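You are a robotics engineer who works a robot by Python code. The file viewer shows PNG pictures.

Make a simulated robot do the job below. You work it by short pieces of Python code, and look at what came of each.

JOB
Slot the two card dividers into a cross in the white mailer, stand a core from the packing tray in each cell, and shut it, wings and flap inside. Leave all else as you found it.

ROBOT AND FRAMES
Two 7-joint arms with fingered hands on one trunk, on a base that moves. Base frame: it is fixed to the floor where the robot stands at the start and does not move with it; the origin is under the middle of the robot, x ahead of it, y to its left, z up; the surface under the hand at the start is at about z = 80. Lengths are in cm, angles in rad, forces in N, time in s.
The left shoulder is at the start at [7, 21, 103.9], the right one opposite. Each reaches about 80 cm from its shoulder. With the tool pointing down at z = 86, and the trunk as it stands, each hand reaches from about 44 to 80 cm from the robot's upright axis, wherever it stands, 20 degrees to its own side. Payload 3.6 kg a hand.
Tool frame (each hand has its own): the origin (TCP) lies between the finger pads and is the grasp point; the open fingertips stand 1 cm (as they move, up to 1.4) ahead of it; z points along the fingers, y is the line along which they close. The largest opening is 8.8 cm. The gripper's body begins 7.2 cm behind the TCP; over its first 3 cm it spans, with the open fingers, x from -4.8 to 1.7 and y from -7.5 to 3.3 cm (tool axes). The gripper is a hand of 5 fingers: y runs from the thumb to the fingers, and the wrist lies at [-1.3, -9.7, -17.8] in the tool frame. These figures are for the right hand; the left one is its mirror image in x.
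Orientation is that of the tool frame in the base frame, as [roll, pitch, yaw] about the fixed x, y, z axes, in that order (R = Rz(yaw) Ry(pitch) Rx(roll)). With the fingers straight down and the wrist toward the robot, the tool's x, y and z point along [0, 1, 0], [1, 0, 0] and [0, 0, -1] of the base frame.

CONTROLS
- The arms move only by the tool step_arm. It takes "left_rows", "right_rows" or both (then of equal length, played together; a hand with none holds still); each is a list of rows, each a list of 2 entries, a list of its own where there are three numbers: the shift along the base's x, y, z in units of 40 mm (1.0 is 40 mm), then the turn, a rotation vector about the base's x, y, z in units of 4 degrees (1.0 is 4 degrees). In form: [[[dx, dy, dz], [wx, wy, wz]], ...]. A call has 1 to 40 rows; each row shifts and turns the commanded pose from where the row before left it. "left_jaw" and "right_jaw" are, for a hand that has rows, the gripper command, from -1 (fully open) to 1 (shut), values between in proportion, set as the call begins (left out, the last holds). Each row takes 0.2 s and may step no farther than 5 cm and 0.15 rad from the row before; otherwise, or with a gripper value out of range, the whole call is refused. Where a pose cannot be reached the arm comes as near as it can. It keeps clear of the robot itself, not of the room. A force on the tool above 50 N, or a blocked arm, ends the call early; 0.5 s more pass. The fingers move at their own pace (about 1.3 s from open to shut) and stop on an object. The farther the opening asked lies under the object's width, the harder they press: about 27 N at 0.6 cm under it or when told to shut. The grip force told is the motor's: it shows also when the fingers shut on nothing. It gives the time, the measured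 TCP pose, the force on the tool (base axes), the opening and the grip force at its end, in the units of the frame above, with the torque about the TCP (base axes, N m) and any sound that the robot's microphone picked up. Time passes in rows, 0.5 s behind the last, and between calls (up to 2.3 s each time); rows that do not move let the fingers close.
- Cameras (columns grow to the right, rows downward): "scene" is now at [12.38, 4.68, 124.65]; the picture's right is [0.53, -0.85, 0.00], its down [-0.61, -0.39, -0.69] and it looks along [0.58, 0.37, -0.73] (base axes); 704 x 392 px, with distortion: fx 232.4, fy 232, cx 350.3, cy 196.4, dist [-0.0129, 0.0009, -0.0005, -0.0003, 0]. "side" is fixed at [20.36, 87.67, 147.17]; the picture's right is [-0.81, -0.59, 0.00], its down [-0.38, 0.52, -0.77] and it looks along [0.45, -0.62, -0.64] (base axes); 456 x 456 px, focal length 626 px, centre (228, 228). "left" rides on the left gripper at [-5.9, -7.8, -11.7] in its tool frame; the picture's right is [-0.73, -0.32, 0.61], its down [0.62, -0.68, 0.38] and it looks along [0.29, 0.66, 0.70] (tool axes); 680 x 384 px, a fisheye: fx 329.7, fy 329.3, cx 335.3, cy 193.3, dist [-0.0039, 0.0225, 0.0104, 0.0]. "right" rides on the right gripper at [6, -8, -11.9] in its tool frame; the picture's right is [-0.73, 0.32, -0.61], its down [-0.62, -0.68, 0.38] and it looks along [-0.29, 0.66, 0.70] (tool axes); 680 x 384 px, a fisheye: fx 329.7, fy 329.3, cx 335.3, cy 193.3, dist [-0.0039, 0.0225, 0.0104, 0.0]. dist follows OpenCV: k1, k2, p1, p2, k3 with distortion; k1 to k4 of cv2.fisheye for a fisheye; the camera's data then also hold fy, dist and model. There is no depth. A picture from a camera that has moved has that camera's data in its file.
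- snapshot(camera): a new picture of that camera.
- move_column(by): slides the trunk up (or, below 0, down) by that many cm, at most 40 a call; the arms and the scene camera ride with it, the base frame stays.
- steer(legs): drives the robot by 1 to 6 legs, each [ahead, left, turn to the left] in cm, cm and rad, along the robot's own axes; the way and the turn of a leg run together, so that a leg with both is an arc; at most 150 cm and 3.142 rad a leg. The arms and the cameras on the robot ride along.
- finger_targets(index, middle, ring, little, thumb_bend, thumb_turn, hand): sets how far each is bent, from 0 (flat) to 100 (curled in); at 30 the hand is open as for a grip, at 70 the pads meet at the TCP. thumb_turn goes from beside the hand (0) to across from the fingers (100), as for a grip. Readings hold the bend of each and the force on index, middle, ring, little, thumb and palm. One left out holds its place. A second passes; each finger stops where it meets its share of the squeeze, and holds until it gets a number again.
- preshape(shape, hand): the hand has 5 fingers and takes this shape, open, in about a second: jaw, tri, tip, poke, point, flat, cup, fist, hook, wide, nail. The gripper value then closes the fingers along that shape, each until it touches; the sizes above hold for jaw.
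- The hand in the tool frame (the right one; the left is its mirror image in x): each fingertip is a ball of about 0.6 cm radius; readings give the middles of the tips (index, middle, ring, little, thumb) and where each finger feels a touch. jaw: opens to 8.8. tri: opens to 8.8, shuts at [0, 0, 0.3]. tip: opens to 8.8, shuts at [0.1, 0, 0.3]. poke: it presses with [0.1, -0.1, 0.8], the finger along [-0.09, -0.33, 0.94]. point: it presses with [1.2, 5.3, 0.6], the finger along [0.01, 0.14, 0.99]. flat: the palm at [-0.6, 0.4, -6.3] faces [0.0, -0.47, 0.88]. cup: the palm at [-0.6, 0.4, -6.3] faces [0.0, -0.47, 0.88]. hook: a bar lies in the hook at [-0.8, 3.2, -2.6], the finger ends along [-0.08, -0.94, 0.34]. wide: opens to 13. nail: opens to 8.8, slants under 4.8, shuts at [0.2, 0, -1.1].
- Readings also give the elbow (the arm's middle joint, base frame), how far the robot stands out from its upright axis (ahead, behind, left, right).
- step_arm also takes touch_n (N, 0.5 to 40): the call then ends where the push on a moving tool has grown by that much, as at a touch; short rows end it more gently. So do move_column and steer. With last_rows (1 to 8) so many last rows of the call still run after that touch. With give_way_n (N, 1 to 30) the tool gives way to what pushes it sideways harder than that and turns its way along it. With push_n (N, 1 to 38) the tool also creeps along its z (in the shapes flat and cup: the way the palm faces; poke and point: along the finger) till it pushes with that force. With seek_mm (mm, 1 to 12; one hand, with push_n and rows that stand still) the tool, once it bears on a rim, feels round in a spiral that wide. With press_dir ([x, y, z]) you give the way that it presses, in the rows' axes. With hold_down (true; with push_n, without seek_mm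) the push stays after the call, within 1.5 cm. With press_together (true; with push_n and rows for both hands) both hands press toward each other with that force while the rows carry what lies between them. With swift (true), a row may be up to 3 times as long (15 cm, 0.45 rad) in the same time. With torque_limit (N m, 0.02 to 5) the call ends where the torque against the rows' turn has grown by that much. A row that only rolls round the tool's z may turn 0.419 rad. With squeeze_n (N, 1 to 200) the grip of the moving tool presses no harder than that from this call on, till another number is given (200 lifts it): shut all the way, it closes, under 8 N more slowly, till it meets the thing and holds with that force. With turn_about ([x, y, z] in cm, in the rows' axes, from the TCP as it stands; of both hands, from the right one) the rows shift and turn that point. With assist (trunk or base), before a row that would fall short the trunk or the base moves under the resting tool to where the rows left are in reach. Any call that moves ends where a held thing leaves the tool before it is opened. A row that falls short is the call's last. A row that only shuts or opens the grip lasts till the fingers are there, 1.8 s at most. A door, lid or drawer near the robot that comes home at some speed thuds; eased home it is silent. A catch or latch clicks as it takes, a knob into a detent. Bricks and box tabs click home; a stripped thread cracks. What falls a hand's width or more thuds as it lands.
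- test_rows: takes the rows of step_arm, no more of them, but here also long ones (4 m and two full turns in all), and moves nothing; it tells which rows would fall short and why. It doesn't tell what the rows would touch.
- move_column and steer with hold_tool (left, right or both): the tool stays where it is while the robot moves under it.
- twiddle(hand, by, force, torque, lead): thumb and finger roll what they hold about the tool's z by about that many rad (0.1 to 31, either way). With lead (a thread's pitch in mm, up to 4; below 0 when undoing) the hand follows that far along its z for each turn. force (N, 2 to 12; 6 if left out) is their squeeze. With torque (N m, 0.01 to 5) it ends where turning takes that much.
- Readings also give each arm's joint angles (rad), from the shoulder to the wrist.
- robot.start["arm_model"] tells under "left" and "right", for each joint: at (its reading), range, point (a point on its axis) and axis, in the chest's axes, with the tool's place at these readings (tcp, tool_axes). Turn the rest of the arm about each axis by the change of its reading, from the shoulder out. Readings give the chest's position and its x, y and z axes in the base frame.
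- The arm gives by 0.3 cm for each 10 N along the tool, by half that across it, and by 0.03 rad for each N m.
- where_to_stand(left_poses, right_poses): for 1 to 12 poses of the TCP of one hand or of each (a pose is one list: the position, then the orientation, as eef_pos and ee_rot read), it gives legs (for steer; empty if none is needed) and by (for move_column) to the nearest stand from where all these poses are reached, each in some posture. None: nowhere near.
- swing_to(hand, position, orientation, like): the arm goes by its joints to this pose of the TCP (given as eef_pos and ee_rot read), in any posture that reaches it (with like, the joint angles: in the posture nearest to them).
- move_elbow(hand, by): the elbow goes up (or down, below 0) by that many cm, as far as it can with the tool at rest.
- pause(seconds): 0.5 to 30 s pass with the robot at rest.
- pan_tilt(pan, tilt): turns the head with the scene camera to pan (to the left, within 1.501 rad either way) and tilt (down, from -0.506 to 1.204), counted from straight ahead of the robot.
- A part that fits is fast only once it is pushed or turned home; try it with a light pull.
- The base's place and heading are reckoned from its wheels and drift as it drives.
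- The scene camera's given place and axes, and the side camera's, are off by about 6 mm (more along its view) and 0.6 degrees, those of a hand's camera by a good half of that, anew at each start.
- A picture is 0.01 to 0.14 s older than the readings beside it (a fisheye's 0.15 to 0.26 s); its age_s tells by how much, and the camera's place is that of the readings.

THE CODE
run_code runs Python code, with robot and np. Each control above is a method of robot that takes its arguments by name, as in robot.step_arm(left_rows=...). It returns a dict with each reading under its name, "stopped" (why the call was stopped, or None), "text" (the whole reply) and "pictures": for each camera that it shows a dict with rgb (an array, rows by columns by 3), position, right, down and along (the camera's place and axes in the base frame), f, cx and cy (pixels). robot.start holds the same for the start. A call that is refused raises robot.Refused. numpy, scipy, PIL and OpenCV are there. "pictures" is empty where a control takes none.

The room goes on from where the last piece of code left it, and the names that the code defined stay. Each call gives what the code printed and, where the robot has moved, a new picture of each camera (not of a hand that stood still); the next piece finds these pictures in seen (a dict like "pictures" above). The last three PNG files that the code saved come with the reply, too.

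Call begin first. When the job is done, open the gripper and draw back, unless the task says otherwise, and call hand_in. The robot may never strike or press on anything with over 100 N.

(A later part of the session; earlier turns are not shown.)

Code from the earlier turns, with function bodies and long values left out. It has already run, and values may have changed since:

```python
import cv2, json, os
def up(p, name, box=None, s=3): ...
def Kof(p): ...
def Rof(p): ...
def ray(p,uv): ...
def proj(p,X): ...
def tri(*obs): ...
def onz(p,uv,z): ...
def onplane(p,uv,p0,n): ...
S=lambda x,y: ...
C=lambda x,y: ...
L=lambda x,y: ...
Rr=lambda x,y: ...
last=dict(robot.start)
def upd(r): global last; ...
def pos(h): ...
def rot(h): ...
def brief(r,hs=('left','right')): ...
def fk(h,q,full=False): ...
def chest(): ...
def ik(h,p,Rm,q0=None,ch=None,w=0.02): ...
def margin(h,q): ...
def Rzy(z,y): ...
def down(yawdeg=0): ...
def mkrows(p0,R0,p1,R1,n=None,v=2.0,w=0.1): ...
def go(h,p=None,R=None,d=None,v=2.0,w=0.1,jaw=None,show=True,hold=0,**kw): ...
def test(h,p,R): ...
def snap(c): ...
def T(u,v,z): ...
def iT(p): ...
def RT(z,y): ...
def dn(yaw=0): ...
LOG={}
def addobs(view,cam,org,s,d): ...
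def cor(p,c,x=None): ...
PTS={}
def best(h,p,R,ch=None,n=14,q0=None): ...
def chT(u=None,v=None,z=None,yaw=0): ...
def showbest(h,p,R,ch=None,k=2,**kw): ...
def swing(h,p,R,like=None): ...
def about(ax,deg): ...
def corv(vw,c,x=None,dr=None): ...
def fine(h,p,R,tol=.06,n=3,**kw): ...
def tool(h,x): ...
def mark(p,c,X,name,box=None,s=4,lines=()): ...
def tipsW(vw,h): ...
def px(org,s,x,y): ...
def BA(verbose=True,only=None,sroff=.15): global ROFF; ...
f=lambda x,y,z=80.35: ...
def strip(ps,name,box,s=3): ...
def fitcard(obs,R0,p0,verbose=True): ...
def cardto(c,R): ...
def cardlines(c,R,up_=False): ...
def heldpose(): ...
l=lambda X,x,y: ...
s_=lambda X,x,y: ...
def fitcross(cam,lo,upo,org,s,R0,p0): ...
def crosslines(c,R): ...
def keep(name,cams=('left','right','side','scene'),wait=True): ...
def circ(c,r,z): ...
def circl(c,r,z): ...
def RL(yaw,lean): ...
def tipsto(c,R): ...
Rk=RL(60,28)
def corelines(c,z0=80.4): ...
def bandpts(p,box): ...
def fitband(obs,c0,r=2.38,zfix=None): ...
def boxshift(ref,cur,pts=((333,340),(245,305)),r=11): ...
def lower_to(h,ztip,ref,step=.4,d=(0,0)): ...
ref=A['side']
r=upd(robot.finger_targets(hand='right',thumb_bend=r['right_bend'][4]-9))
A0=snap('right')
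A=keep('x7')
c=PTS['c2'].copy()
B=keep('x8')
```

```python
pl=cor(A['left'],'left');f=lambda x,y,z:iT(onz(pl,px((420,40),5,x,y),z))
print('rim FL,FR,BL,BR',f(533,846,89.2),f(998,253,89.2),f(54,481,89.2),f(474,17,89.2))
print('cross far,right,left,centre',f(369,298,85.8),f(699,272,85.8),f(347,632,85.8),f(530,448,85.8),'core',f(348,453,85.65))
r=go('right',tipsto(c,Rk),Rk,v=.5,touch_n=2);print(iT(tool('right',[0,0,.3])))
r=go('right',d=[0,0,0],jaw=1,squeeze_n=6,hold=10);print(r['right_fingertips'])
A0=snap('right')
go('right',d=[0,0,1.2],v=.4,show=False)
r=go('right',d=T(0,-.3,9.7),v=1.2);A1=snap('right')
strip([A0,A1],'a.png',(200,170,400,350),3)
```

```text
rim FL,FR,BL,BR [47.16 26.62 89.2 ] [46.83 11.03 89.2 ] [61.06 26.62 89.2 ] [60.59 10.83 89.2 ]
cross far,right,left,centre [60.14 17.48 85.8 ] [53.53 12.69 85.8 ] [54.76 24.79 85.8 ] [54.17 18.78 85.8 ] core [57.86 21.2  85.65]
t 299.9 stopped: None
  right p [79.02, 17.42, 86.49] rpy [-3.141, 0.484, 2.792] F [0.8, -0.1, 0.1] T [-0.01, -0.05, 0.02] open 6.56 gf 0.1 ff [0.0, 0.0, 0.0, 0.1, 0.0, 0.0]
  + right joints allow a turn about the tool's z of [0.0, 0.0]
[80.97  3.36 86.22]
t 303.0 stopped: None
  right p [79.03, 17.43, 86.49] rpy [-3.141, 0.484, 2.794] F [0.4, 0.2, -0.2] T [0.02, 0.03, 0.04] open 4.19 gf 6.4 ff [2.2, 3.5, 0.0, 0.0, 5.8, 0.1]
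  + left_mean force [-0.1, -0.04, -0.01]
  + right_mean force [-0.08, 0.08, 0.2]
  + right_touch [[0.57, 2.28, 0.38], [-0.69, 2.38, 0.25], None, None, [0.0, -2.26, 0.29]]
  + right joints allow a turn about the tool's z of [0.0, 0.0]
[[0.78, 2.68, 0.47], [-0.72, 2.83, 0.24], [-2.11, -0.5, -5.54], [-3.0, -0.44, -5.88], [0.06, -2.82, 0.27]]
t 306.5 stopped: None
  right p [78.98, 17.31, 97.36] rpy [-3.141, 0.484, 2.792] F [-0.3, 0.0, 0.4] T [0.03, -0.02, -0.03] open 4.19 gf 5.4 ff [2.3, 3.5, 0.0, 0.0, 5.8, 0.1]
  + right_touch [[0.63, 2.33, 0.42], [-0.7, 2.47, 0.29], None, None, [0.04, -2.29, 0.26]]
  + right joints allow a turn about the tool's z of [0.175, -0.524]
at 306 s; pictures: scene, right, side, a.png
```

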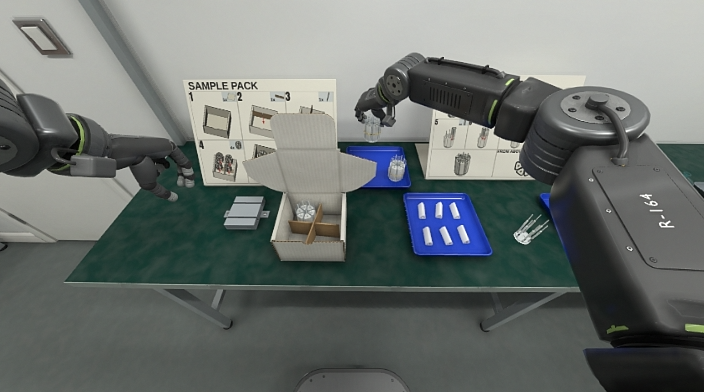

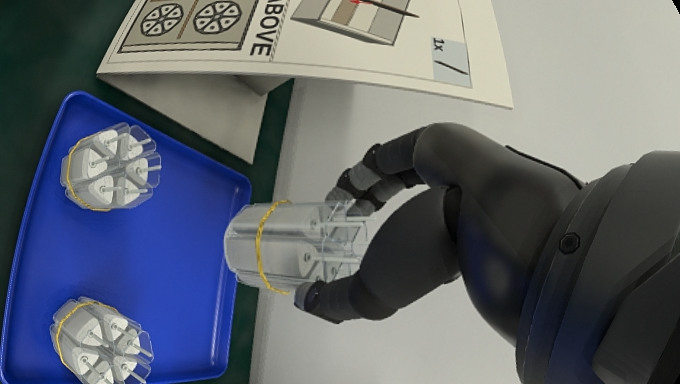

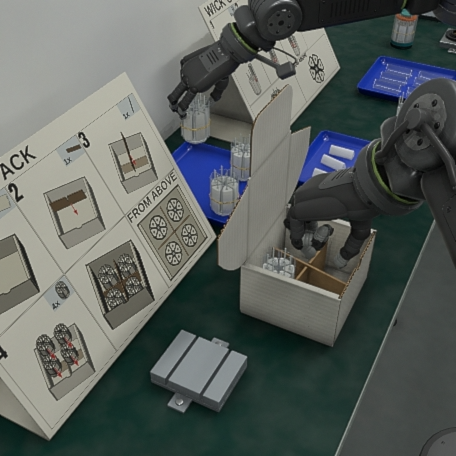

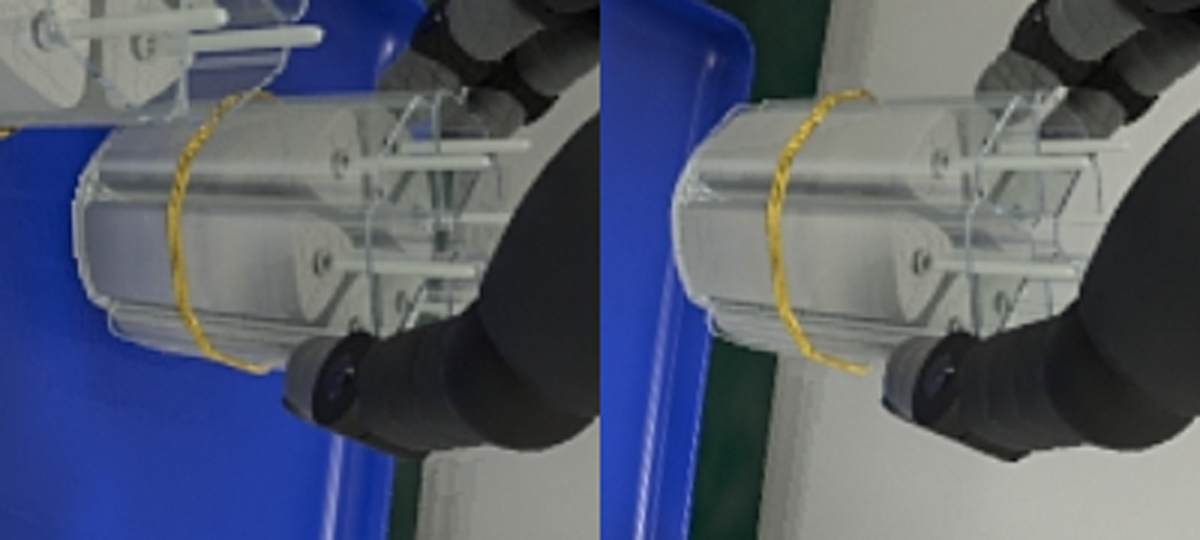

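```python
go('right',T(68,-8,97.3),RL(60,28),v=1.8,show=False)
go('right',T(52,-7,97.3),RL(55,28),v=1.8,show=False)
Rq=RL(48,28)
go('right',T(52,14,97.3),Rq,v=1.8)
cB=T(56.7,15.35,0)
go('right',tipsto(cB+T(-.3,.1,94),Rq),Rq,v=.8)
A=keep('x9');print(last['right_joint angles'],iT(tool('right',[0,0,.3])))
def autoband(A,c0,cams=('right','left','side'),r=2.48):
    obs=[]
    for k in cams:
        p=cor(A[k],k);uv=proj(p,circ(c0,r+.5,c0[2]+.7)+circ(c0,r+.5,c0[2]-.7))
        im=A[k]['rgb'].astype(float);msk=np.zeros(im.shape[:2],np.uint8);cv2.fillConvexPoly(msk,cv2.convexHull(np.round(uv).astype(np.int32)),1)
        y=(im[...,0]+im[...,1])/2-im[...,2];ok=(msk>0)&(im[...,1]>.8*im[...,0])&(im[...,1]<im[...,0]+3)
        if ok.sum()==0: continue
        m=ok&(y>max(16,.55*y[ok].max()));yy,xx=np.nonzero(m)
        if len(xx)>15: obs.append((p,np.stack([xx,yy],1).astype(float)))
    print([len(o[1]) for o in obs])
    return fitband(obs,c0,r=r,zfix=c0[2])
ct=tool('right',[0,0,.3]);b1,e=autoband(A,ct-[0,0,2.85]);print(iT(b1),e)
mark(A['right'],'right',[],'a.png',(100,110,400,384),3,lines=circl(b1,2.48,b1[2])+circl(b1,2.4,85.8))
mark(A['left'],'left',[],'b.png',(430,0,640,210),5,lines=circl(b1,2.48,b1[2])+circl(b1,2.4,85.8))
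```

```text
t 314.4 stopped: None
  right p [48.67, 22.68, 97.23] rpy [-3.134, 0.49, 2.595] F [1.1, 0.5, -0.5] T [0.0, 0.0, 0.02] open 4.21 gf 5.8 ff [2.1, 3.5, 0.1, 0.0, 5.6, 0.0]
  + right_touch [[0.61, 2.26, 0.43], [-0.65, 2.38, 0.29], None, None, [-0.04, -2.27, 0.27]]
  + right joints allow a turn about the tool's z of [0.873, -2.094]
t 316.3 stopped: None
  right p [52.69, 24.99, 94.36] rpy [3.14, 0.488, 2.581] F [0.0, 0.2, -0.5] T [0.02, 0.01, -0.01] open 4.21 gf 5.8 ff [2.1, 3.5, 0.1, 0.0, 5.6, 0.0]
  + right_touch [[0.59, 2.34, 0.46], [-0.72, 2.35, 0.31], None, None, [-0.02, -2.33, 0.25]]
  + right joints allow a turn about the tool's z of [0.873, -2.094]
[1.981, 0.134, -2.016, 1.96, 0.942, -1.107, 1.098] [56.32 15.37 94.08]
[384, 135]
[56.67 15.39 91.21] 8.606908790176576
at 317 s; pictures: scene, right, side, a.png, b.png
```

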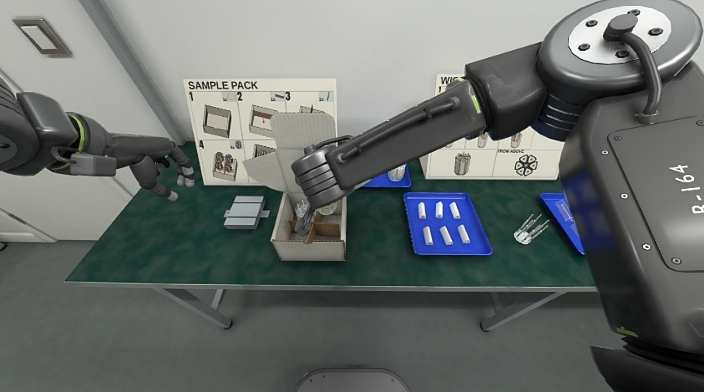

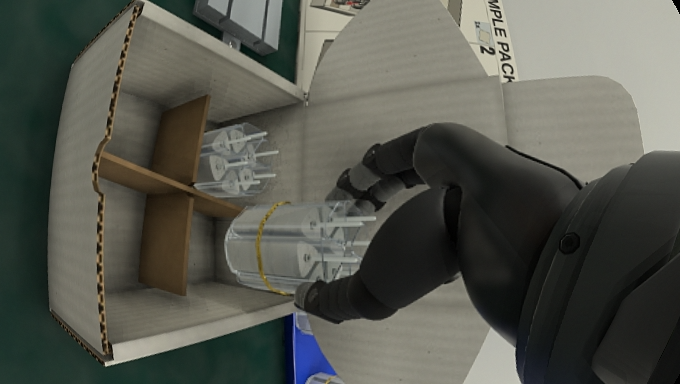

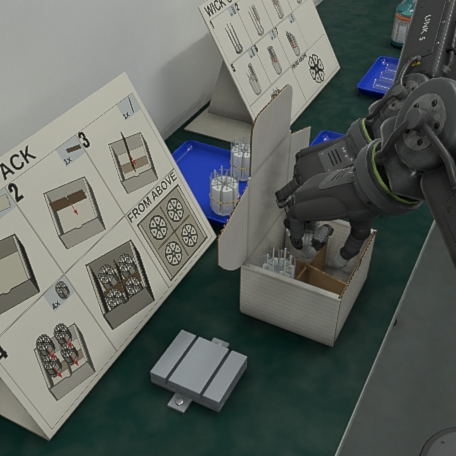

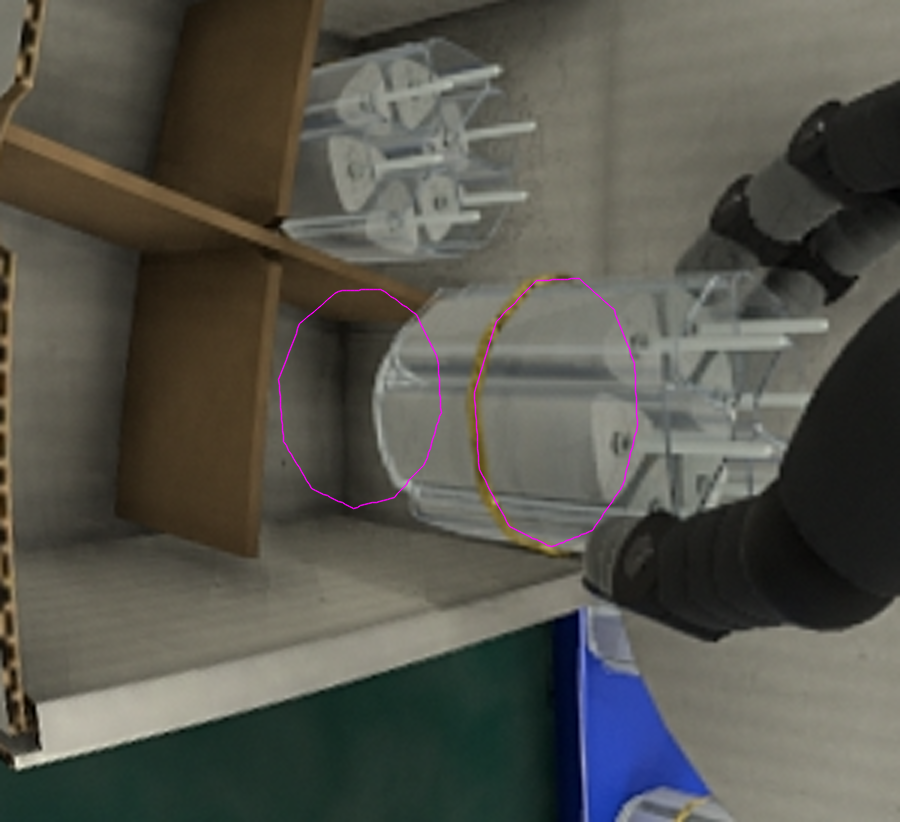

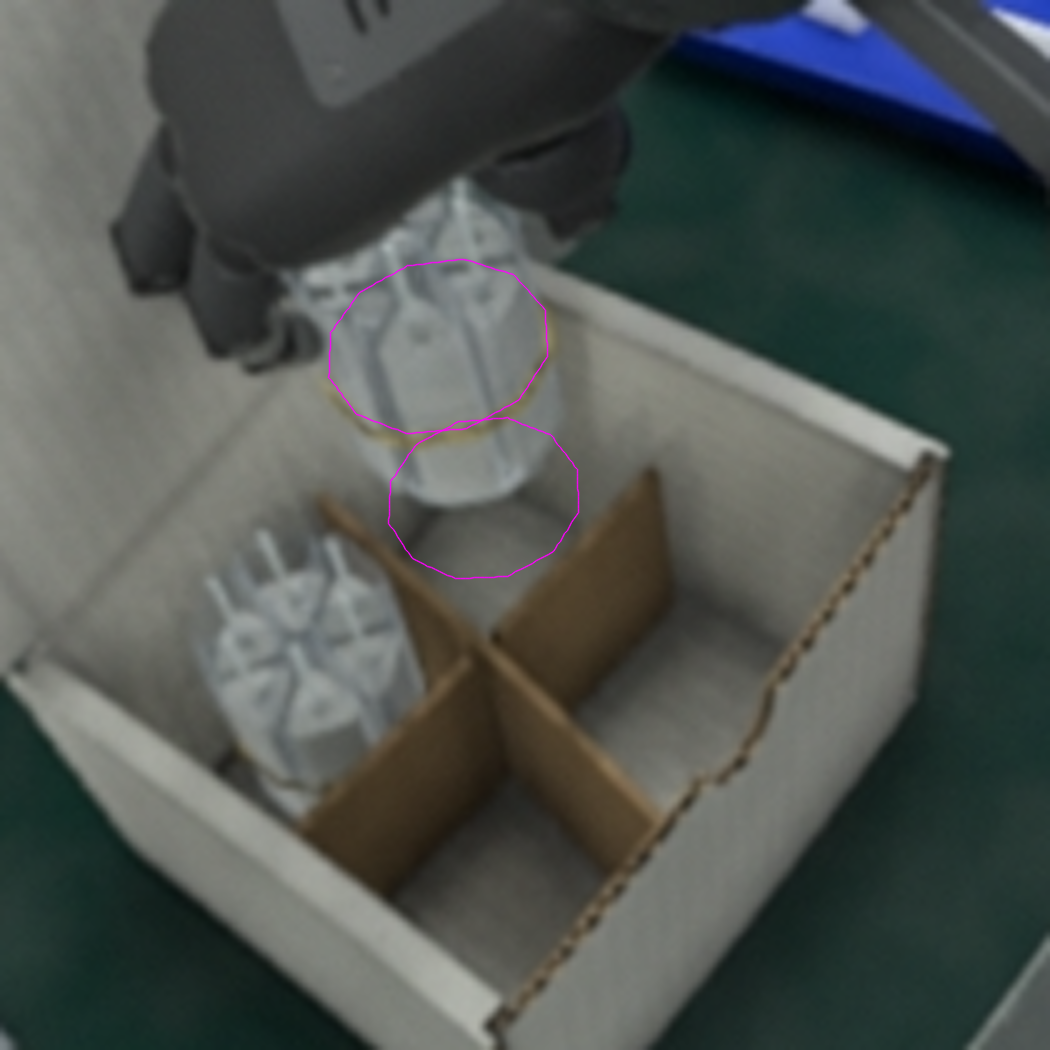

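```python
def boxshift(ref,cur,pts=((333,340),(245,305),(230,260)),r=11):
    out=[]
    for x,y in pts:
        g=lambda p:cv2.GaussianBlur(cv2.cvtColor(p['rgb'],cv2.COLOR_RGB2GRAY).astype(np.float32),(0,0),1)[y-r:y+r,x-r:x+r]
        M=np.eye(2,3,dtype=np.float32)
        try: cv2.findTransformECC(g(ref),g(cur),M,cv2.MOTION_TRANSLATION,(3,50,1e-4),None,1)
        except Exception: M[:,2]=9
        out+=list(M[:,2])
    return np.array(out)
ref=A['side']
r=go('right',d=T(.15,0,-4.8),v=.5,touch_n=2);print(boxshift(ref,snap('side')))
print(lower_to('right',87.1,ref))
A=keep('x10',('left','side','right'))
up(A['left'],'a.png',(430,0,640,210),4);up(A['right'],'b.png',(100,100,440,384),3)
```

```text
t 319.3 stopped: None
  right p [52.72, 25.16, 89.47] rpy [-3.141, 0.489, 2.574] F [0.3, -0.3, -0.6] T [-0.02, 0.03, 0.0] open 4.21 gf 6.5 ff [2.1, 3.5, 0.0, 0.0, 5.7, 0.0]
  + right_touch [[0.59, 2.3, 0.42], [-0.67, 2.35, 0.3], None, None, [-0.04, -2.22, 0.32]]
  + right joints allow a turn about the tool's z of [0.873, -2.094]
[0.   0.06 0.01 0.02 0.05 0.01]
[56.38 15.67 88.85] [2.2 3.6 0.  0.  5.7 0. ] box px [ 0.04  0.1  -0.    0.02  0.03  0.  ]
[56.38 15.48 88.88] [2.4 3.6 0.  0.  5.7 0. ] box px [0.02 0.16 0.01 0.05 0.04 0.1 ]
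touch
at 322 s; pictures: scene, right, side, a.png, b.png
```

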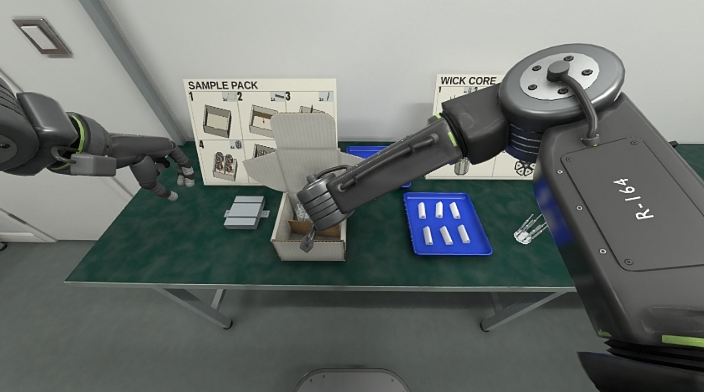

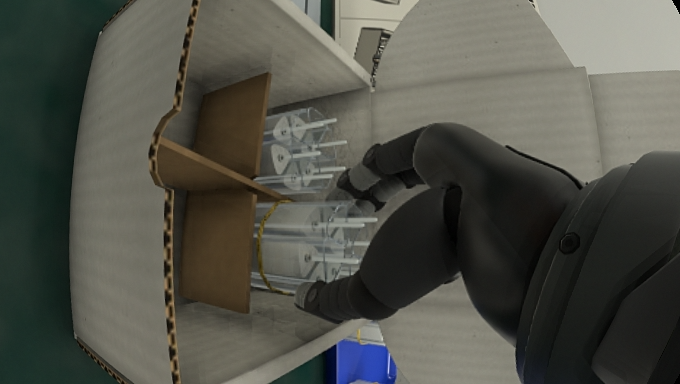

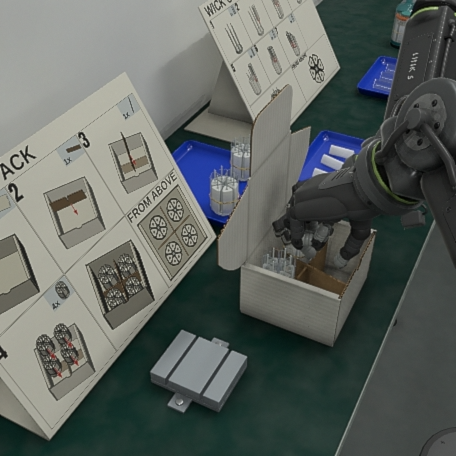

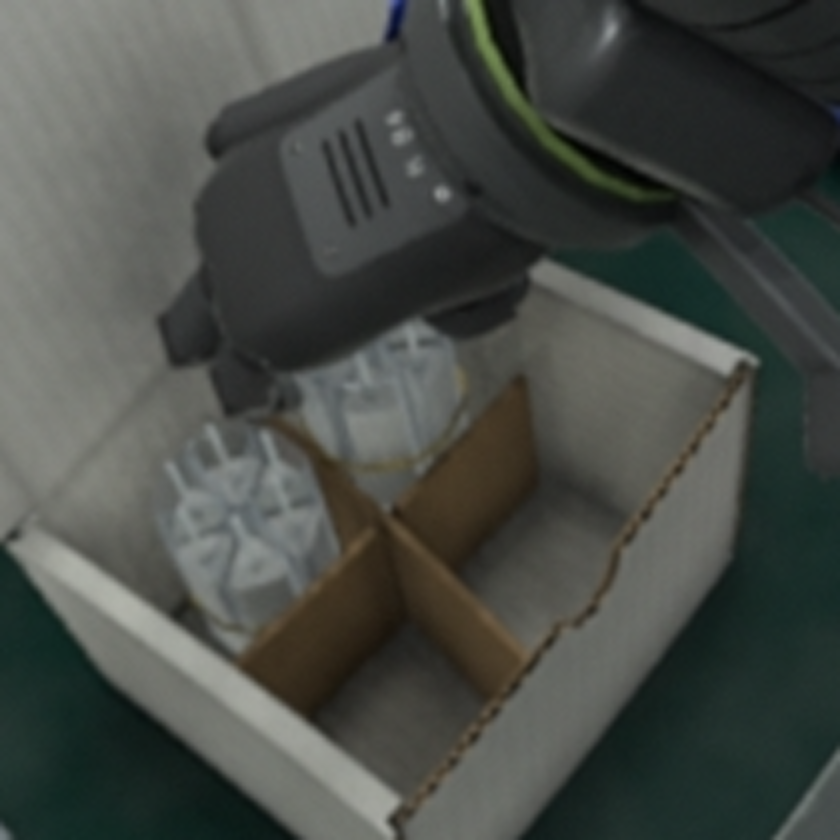

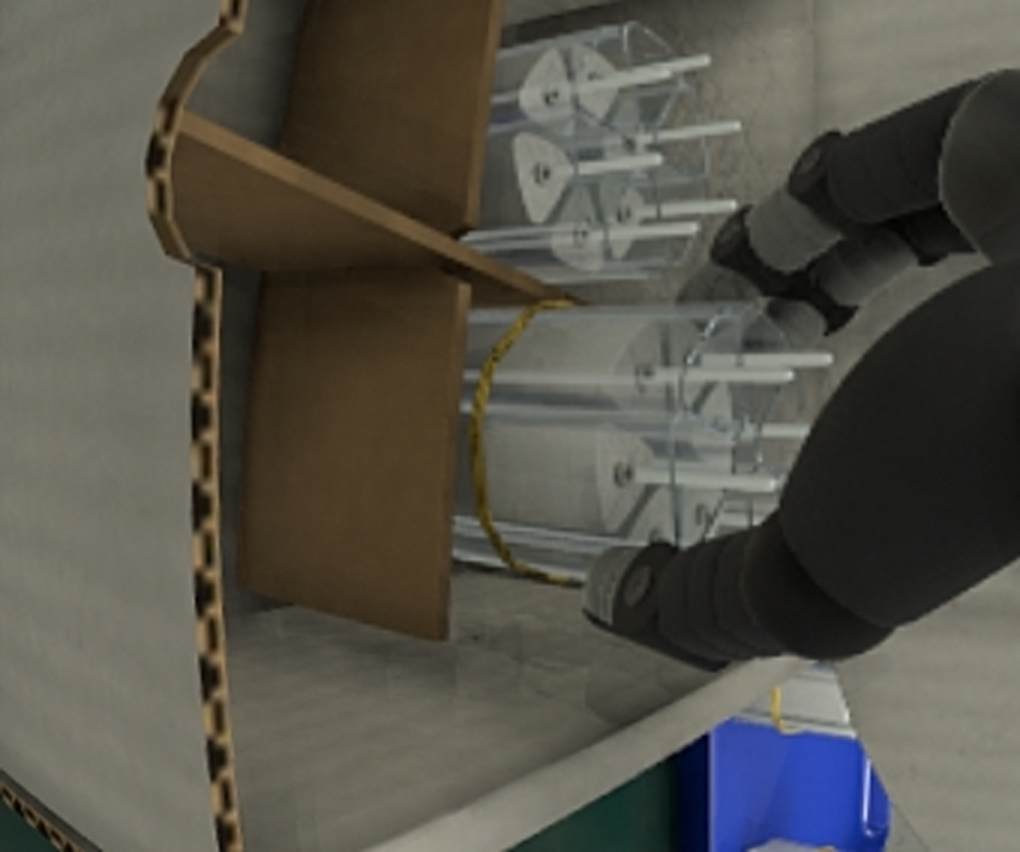

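```python
def lower_to(h,ztip,ref,step=.4,d=(0,0)):
    while True:
        z=tool(h,[0,0,.3])[2]
        if z<ztip+.15: return 'done'
        r=go(h,d=T(d[0],d[1],-min(step,z-ztip)),v=.2,show=False,touch_n=3,hold=3);d=(0,0)
        ff=np.array(r[h+'_finger forces']);sh=boxshift(ref,snap('side'));print(iT(tool(h,[0,0,.3])),ff,'box px',sh,r.get(h+'_mean force'),r['stopped'])
        if r['stopped'] or ff[[2,3,5]].max()>.3 or np.abs(sh).max()>.45 or (r.get(h+'_mean force') or [0,0,0])[2]>1.5: return 'touch'
go('right',d=T(.1,-.2,0.1),v=.2,show=False)
print(lower_to('right',87.1,ref))
A=keep('x11',('left','side','right'))
up(A['left'],'a.png',(430,0,640,210),4);up(A['right'],'b.png',(100,100,440,384),3)
```

```text
[56.56 15.35 88.44] [2.5 4.1 0.  0.  6.2 0. ] box px [0.02 0.07 0.05 0.05 0.06 0.03] [0.0, -0.06, -0.09] None
[56.6  15.28 88.02] [2.6 4.1 0.1 0.  6.1 0.1] box px [0.02 0.1  0.05 0.05 0.05 0.04] [0.11, 0.18, -0.46] None
[56.48 15.31 87.63] [2.4 3.9 0.  0.  5.8 0. ] box px [0.02 0.07 0.03 0.06 0.04 0.01] [-0.05, -0.22, -0.06] None
[56.6  15.33 87.24] [1.8 3.7 0.  0.  5.5 0. ] box px [-0.01  0.12  0.04  0.04  0.05 -0.01] [0.0, 0.13, -0.27] None
done
at 329 s; pictures: scene, right, side, a.png, b.png
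```

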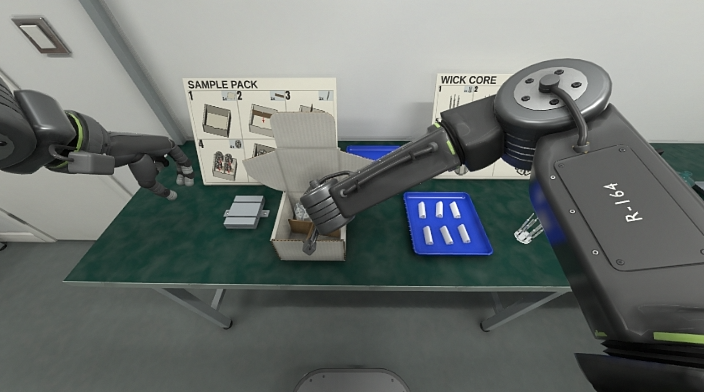

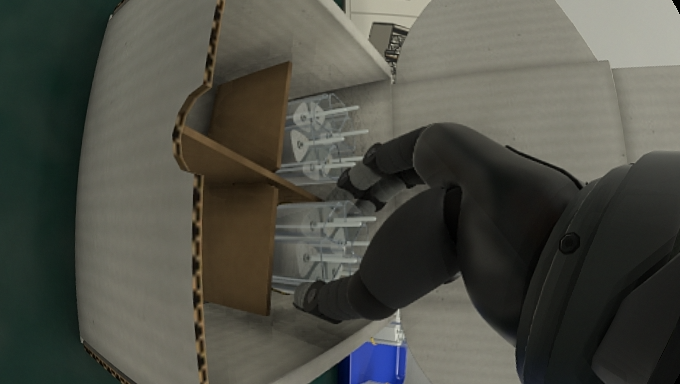

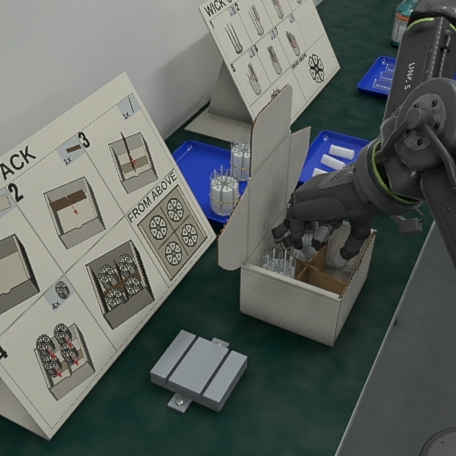

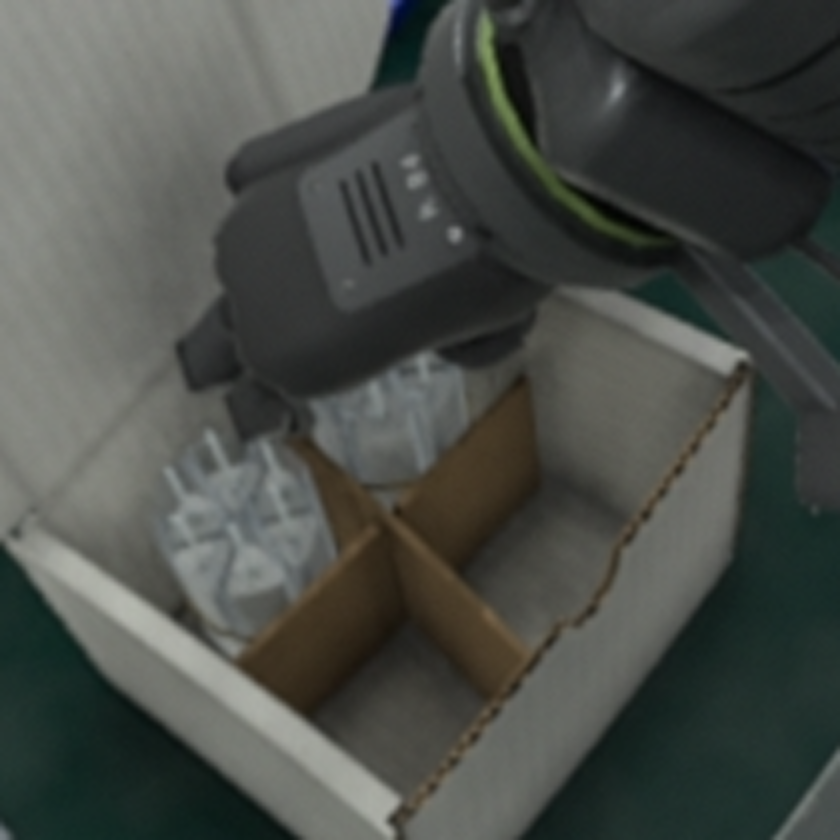

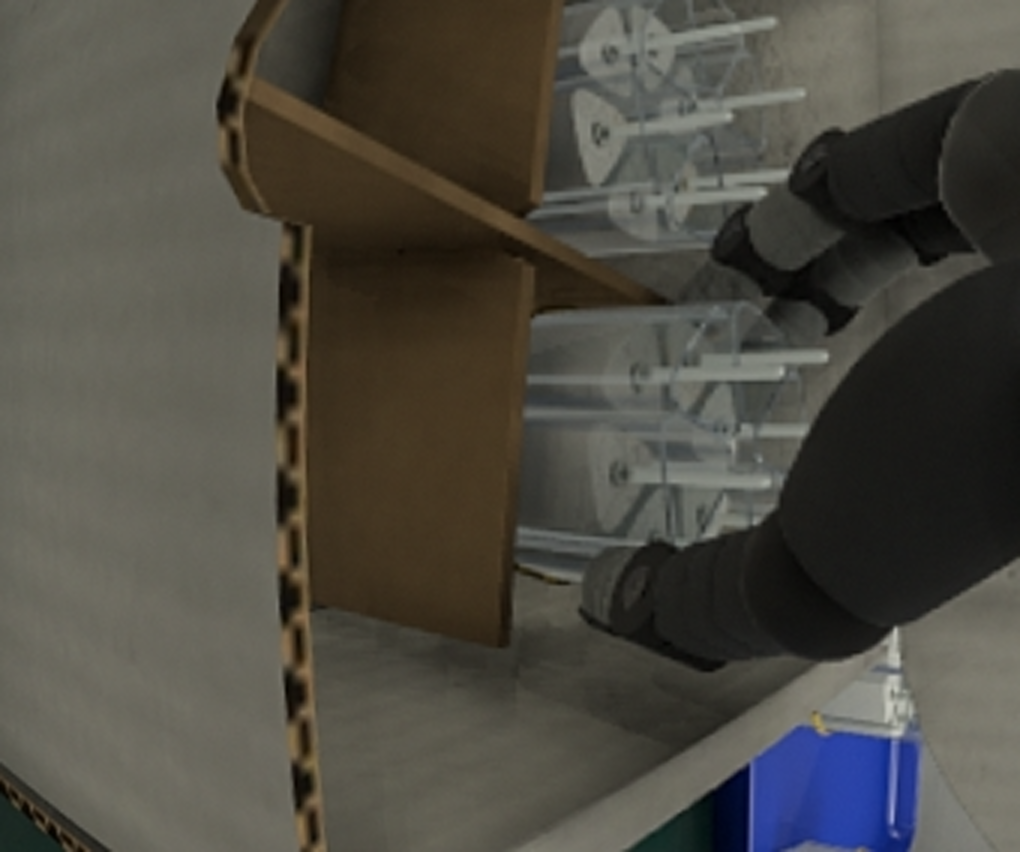

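```python
b=last['right_bend'];print(b)
r=upd(robot.finger_targets(hand='right',thumb_bend=b[4]-7));brief(r,('right',))
go('right',d=T(0.0,.1,3.5),v=.5,show=False)
go('right',d=T(-4,-1,6),v=1.5,show=False)
go('right',T(51,-7,98),RL(55,10),jaw=-.5)
A=keep('x12')
up(A['left'],'b.png',(420,40,640,250),5)
```

```text
[51.0, 51.0, 100.0, 100.0, 51.0, 100.0]
t 329.9 stopped: None
  right p [52.96, 25.0, 87.52] rpy [-3.141, 0.489, 2.574] F [0.1, 0.7, 0.0] T [-0.01, -0.06, 0.02] open 4.78 gf 0.2 ff [0.1, 0.0, 0.0, 0.0, 0.0, 0.0]
  + left_mean force [-0.01, -0.12, -0.06]
  + right_mean force [0.16, -0.1, -0.36]
t 336.3 stopped: None
  right p [51.35, 1.85, 98.04] rpy [3.14, 0.169, 2.708] F [-0.4, -0.6, -0.1] T [-0.04, 0.04, -0.02] open 6.4 gf 0.1 ff [0.0, 0.0, 0.1, 0.0, 0.0, 0.0]
  + right joints allow a turn about the tool's z of [2.618, -2.094]
at 337 s; pictures: scene, right, side, b.png
```

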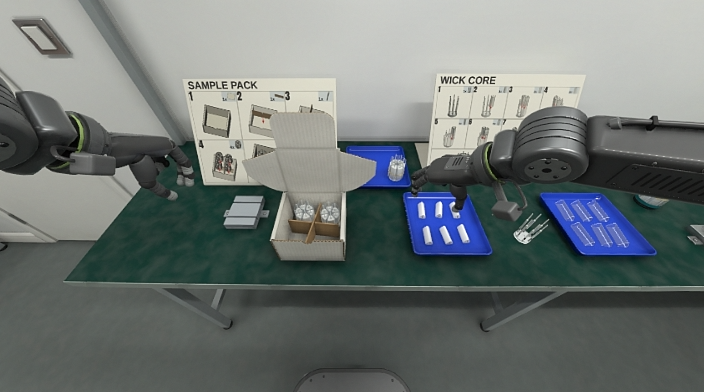

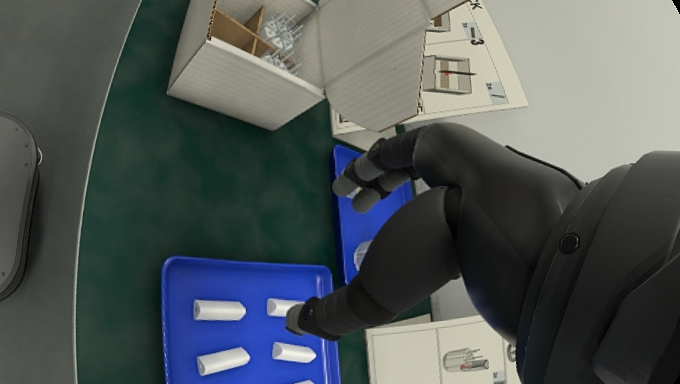

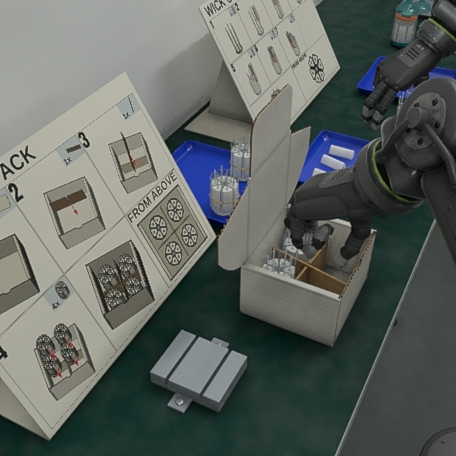

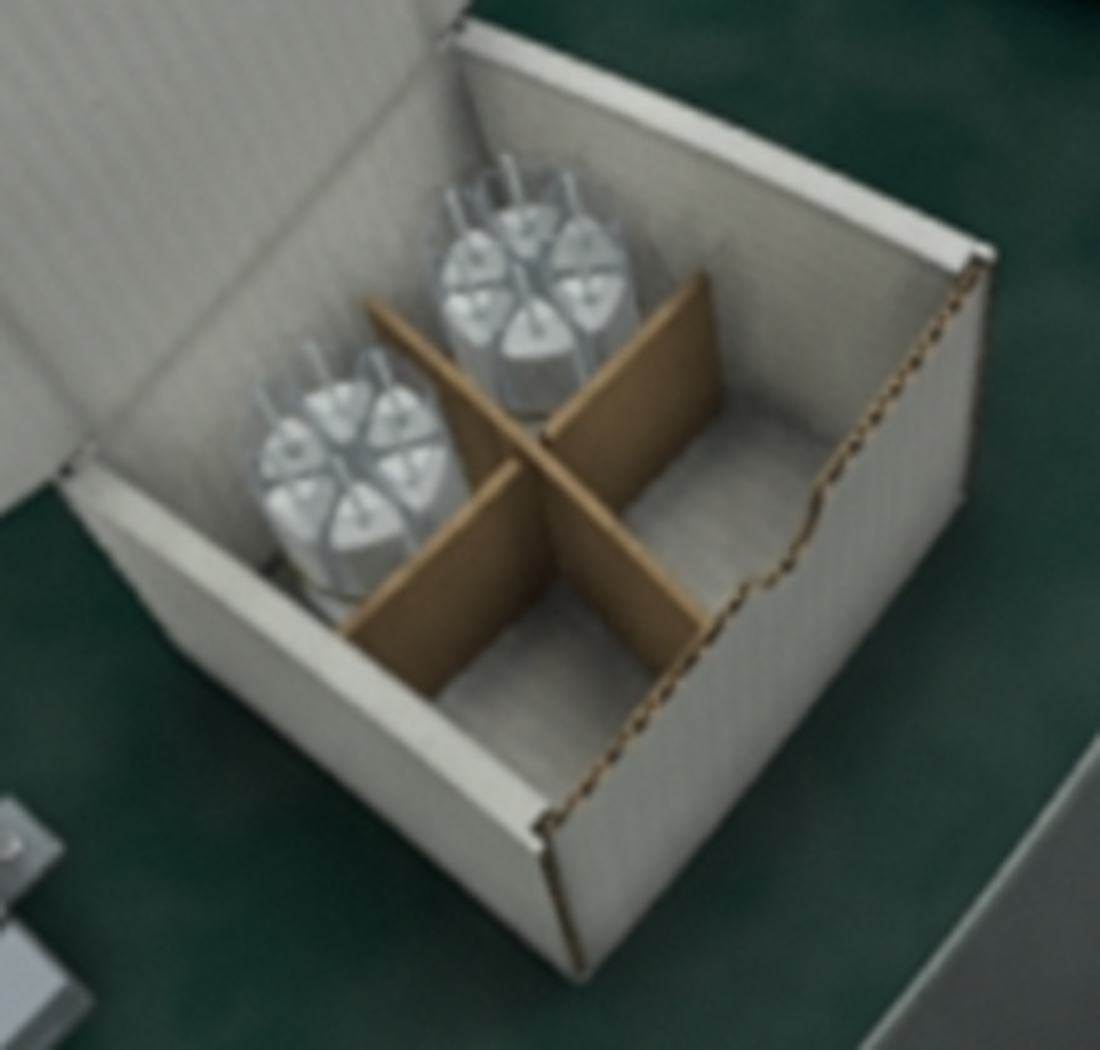

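```python
Rk=RL(72,0);c=PTS['c1'].copy();c[2]=86.3
rows=mkrows(pos('right'),rot('right'),T(70,-7,98),Rk)+mkrows(T(70,-7,98),Rk,tipsto(c+[0,0,7],Rk),Rk)+mkrows(tipsto(c+[0,0,7],Rk),Rk,tipsto(c,Rk),Rk)
print(robot.test_rows(right_rows=rows)['text'])
go('right',T(70,-7,98),Rk,show=False)
go('right',T(74,-2,95),Rk,show=False)
go('right',tipsto(c+[0,0,6],Rk),Rk,show=False)
go('right',tipsto(c+[0,0,3.5],Rk),Rk,v=1)
B=keep('x13');print(iT(tool('right',[0,0,.3])))
mark(B['right'],'right',[PTS[k] for k in ('c1','c4')],'a.png',(160,130,420,384),4,lines=corelines(c))
```

```text
every row is in reach
right fingertips at the last pose, as now bent (base frame): [[71.6, 22.8, 86.3], [73.2, 22.6, 86.3], [73.8, 18.1, 91.3], [74.8, 17.7, 91.8], [71.3, 14.9, 86.4]]
t 343.6 stopped: None
  right p [71.95, 18.96, 90.12] rpy [3.14, 0.0, 3.005] F [-0.8, -0.4, 0.3] T [-0.01, -0.03, -0.01] open 6.4 gf 0.0 ff [0.0, 0.0, 0.0, 0.1, 0.0, 0.0]
  + right joints allow a turn about the tool's z of [2.269, -0.175]
[74.14  6.16 89.84]
at 344 s; pictures: scene, right, side, a.png
```

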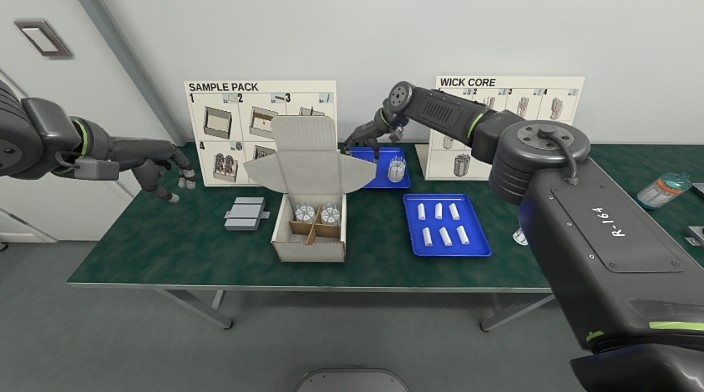

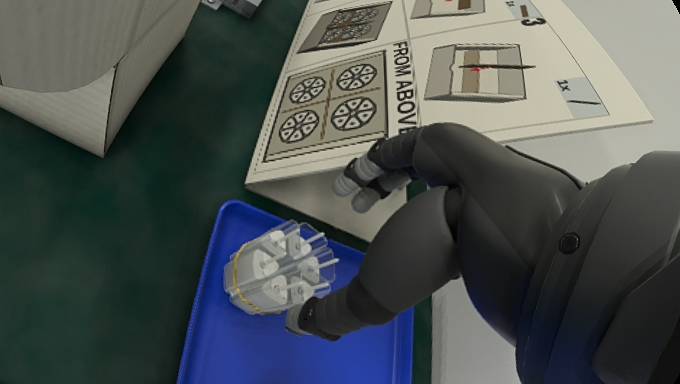

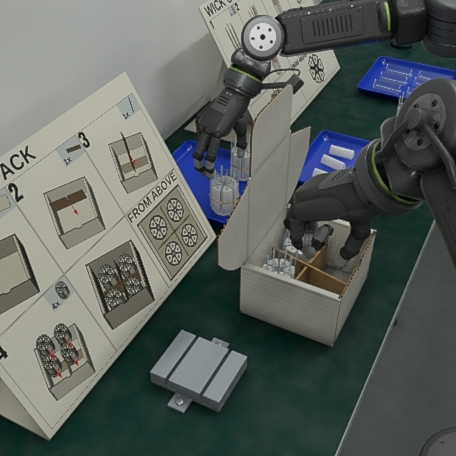

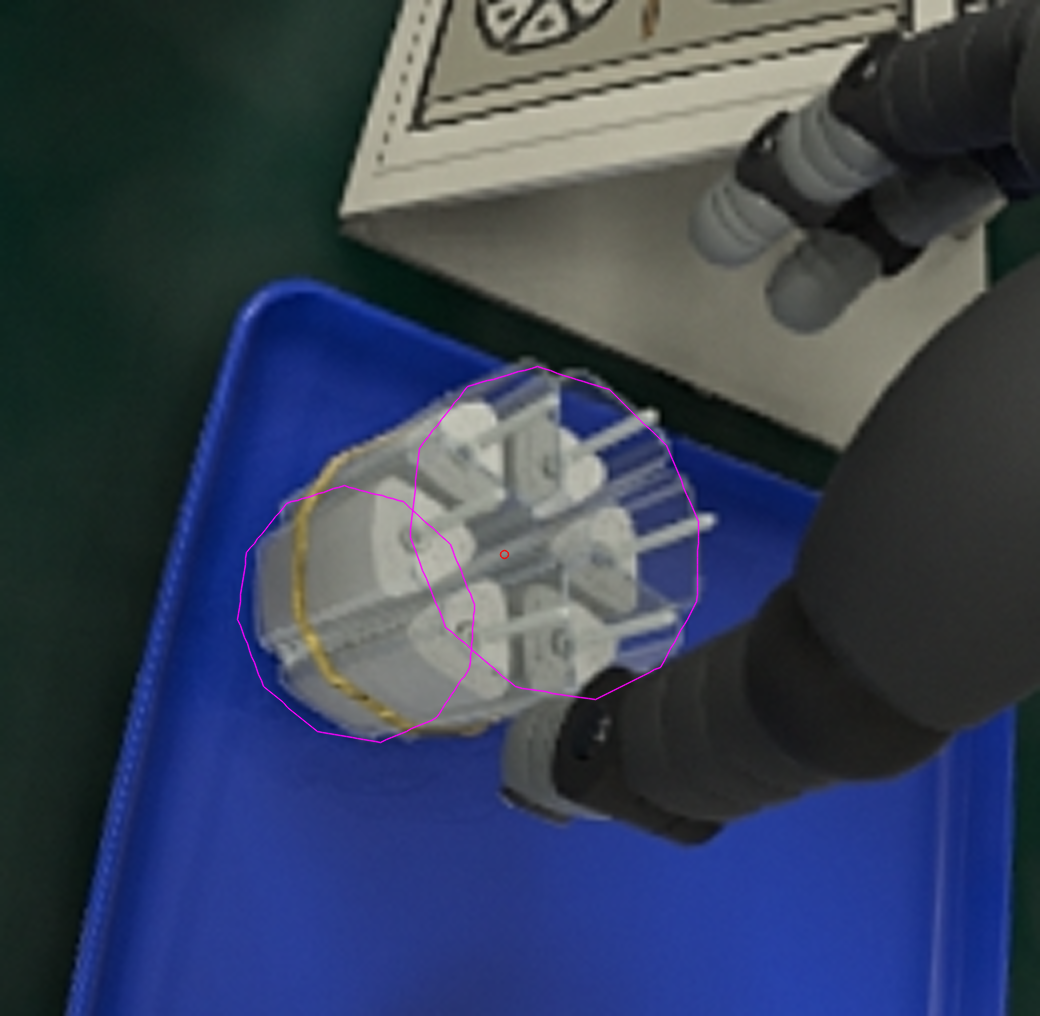

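```python
r=go('right',tipsto(c,Rk),Rk,v=.5,touch_n=3);print(iT(tool('right',[0,0,.3])))
r=go('right',d=[0,0,0],jaw=1,squeeze_n=6,hold=10);print(r['right_fingertips'])
A0=snap('right')
go('right',d=[0,0,1.2],v=.4,show=False)
r=go('right',d=T(0,-1,9.7),v=1.2);A1=snap('right')
strip([A0,A1],'c.png',(200,170,400,350),3)
if r['right_opening']>3.8 and r['right_finger forces'][4]>3:
    go('right',T(72,-8,97.3),RL(65,0),v=1.8,show=False)
    go('right',T(52,-7,97.3),RL(50,0),v=1.8,show=False)
    Rq=RL(40,0)
    go('right',T(51.3,21.8,97.3),Rq,v=1.8)
    cB=T(51.6,22.25,0)
    go('right',tipsto(cB+T(0,0,94),Rq),Rq,v=.8)
    A=keep('x14');ct=tool('right',[0,0,.3]);b1,e=autoband(A,ct-[0,0,2.9]);print(iT(ct),iT(b1),e)
    mark(A['right'],'right',[],'a.png',(100,110,400,384),3,lines=circl(b1,2.48,b1[2])+circl(b1,2.4,85.8))
    mark(A['left'],'left',[],'b.png',(430,30,640,240),5,lines=circl(b1,2.48,b1[2])+circl(b1,2.4,85.8))
```

```text
t 346.1 stopped: None
  right p [71.65, 18.62, 86.66] rpy [3.14, -0.003, 2.998] F [-0.4, 0.4, -0.2] T [0.01, -0.02, 0.01] open 6.4 gf 0.1 ff [0.0, 0.0, 0.0, 0.1, 0.0, 0.0]
  + right joints allow a turn about the tool's z of [0.698, -0.175]
[73.79  5.9  86.36]
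t 349.0 stopped: None
  right p [71.64, 18.61, 86.68] rpy [3.14, -0.003, 2.998] F [0.3, 0.3, 0.2] T [0.04, 0.0, 0.01] open 4.25 gf 6.0 ff [3.1, 2.7, 0.0, 0.0, 5.8, 0.0]
  + left_mean force [-0.09, -0.05, 0.01]
  + right_mean force [-0.06, 0.07, 0.25]
  + right_touch [[0.54, 2.27, 0.35], [-0.82, 2.32, 0.26], None, None, [0.07, -2.38, 0.35]]
  + right joints allow a turn about the tool's z of [0.698, -0.175]
[[0.69, 2.62, 0.36], [-0.74, 2.62, 0.33], [-2.11, -0.45, -5.45], [-3.14, -0.39, -5.84], [0.02, -2.81, 0.23]]
t 352.4 stopped: None
  right p [71.86, 17.73, 97.5] rpy [3.14, -0.003, 2.998] F [0.2, 0.2, -0.2] T [0.0, -0.01, -0.01] open 4.22 gf 5.1 ff [3.0, 2.7, 0.1, 0.0, 5.8, 0.0]
  + right_touch [[0.55, 2.36, 0.29], [-0.81, 2.33, 0.24], None, None, [0.05, -2.4, 0.38]]
  + right joints allow a turn about the tool's z of [2.269, -0.175]
t 361.3 stopped: None
  right p [46.64, 30.18, 97.11] rpy [3.138, 0.0, 2.44] F [-0.1, 0.0, -0.1] T [0.03, 0.0, 0.0] open 4.16 gf 6.1 ff [2.9, 2.4, 0.0, 0.0, 5.3, 0.0]
  + right_touch [[0.51, 2.31, 0.37], [-0.79, 2.28, 0.34], None, None, [-0.01, -2.39, 0.25]]
  + right joints allow a turn about the tool's z of [1.222, -1.92]
t 362.4 stopped: None
  right p [46.96, 30.91, 94.49] rpy [3.138, -0.002, 2.44] F [-0.6, -0.7, 0.2] T [-0.03, 0.01, -0.02] open 4.16 gf 5.9 ff [2.8, 2.4, 0.0, 0.1, 5.4, 0.1]
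  + right_touch [[0.53, 2.3, 0.46], [-0.78, 2.27, 0.37], None, None, [0.03, -2.41, 0.33]]
  + right joints allow a turn about the tool's z of [1.222, -1.92]
[236, 179, 52]
[51.6  22.29 94.21] [51.82 22.11 91.13] 14.138755820421848
at 363 s; pictures: scene, right, side, c.png, a.png, b.png
```

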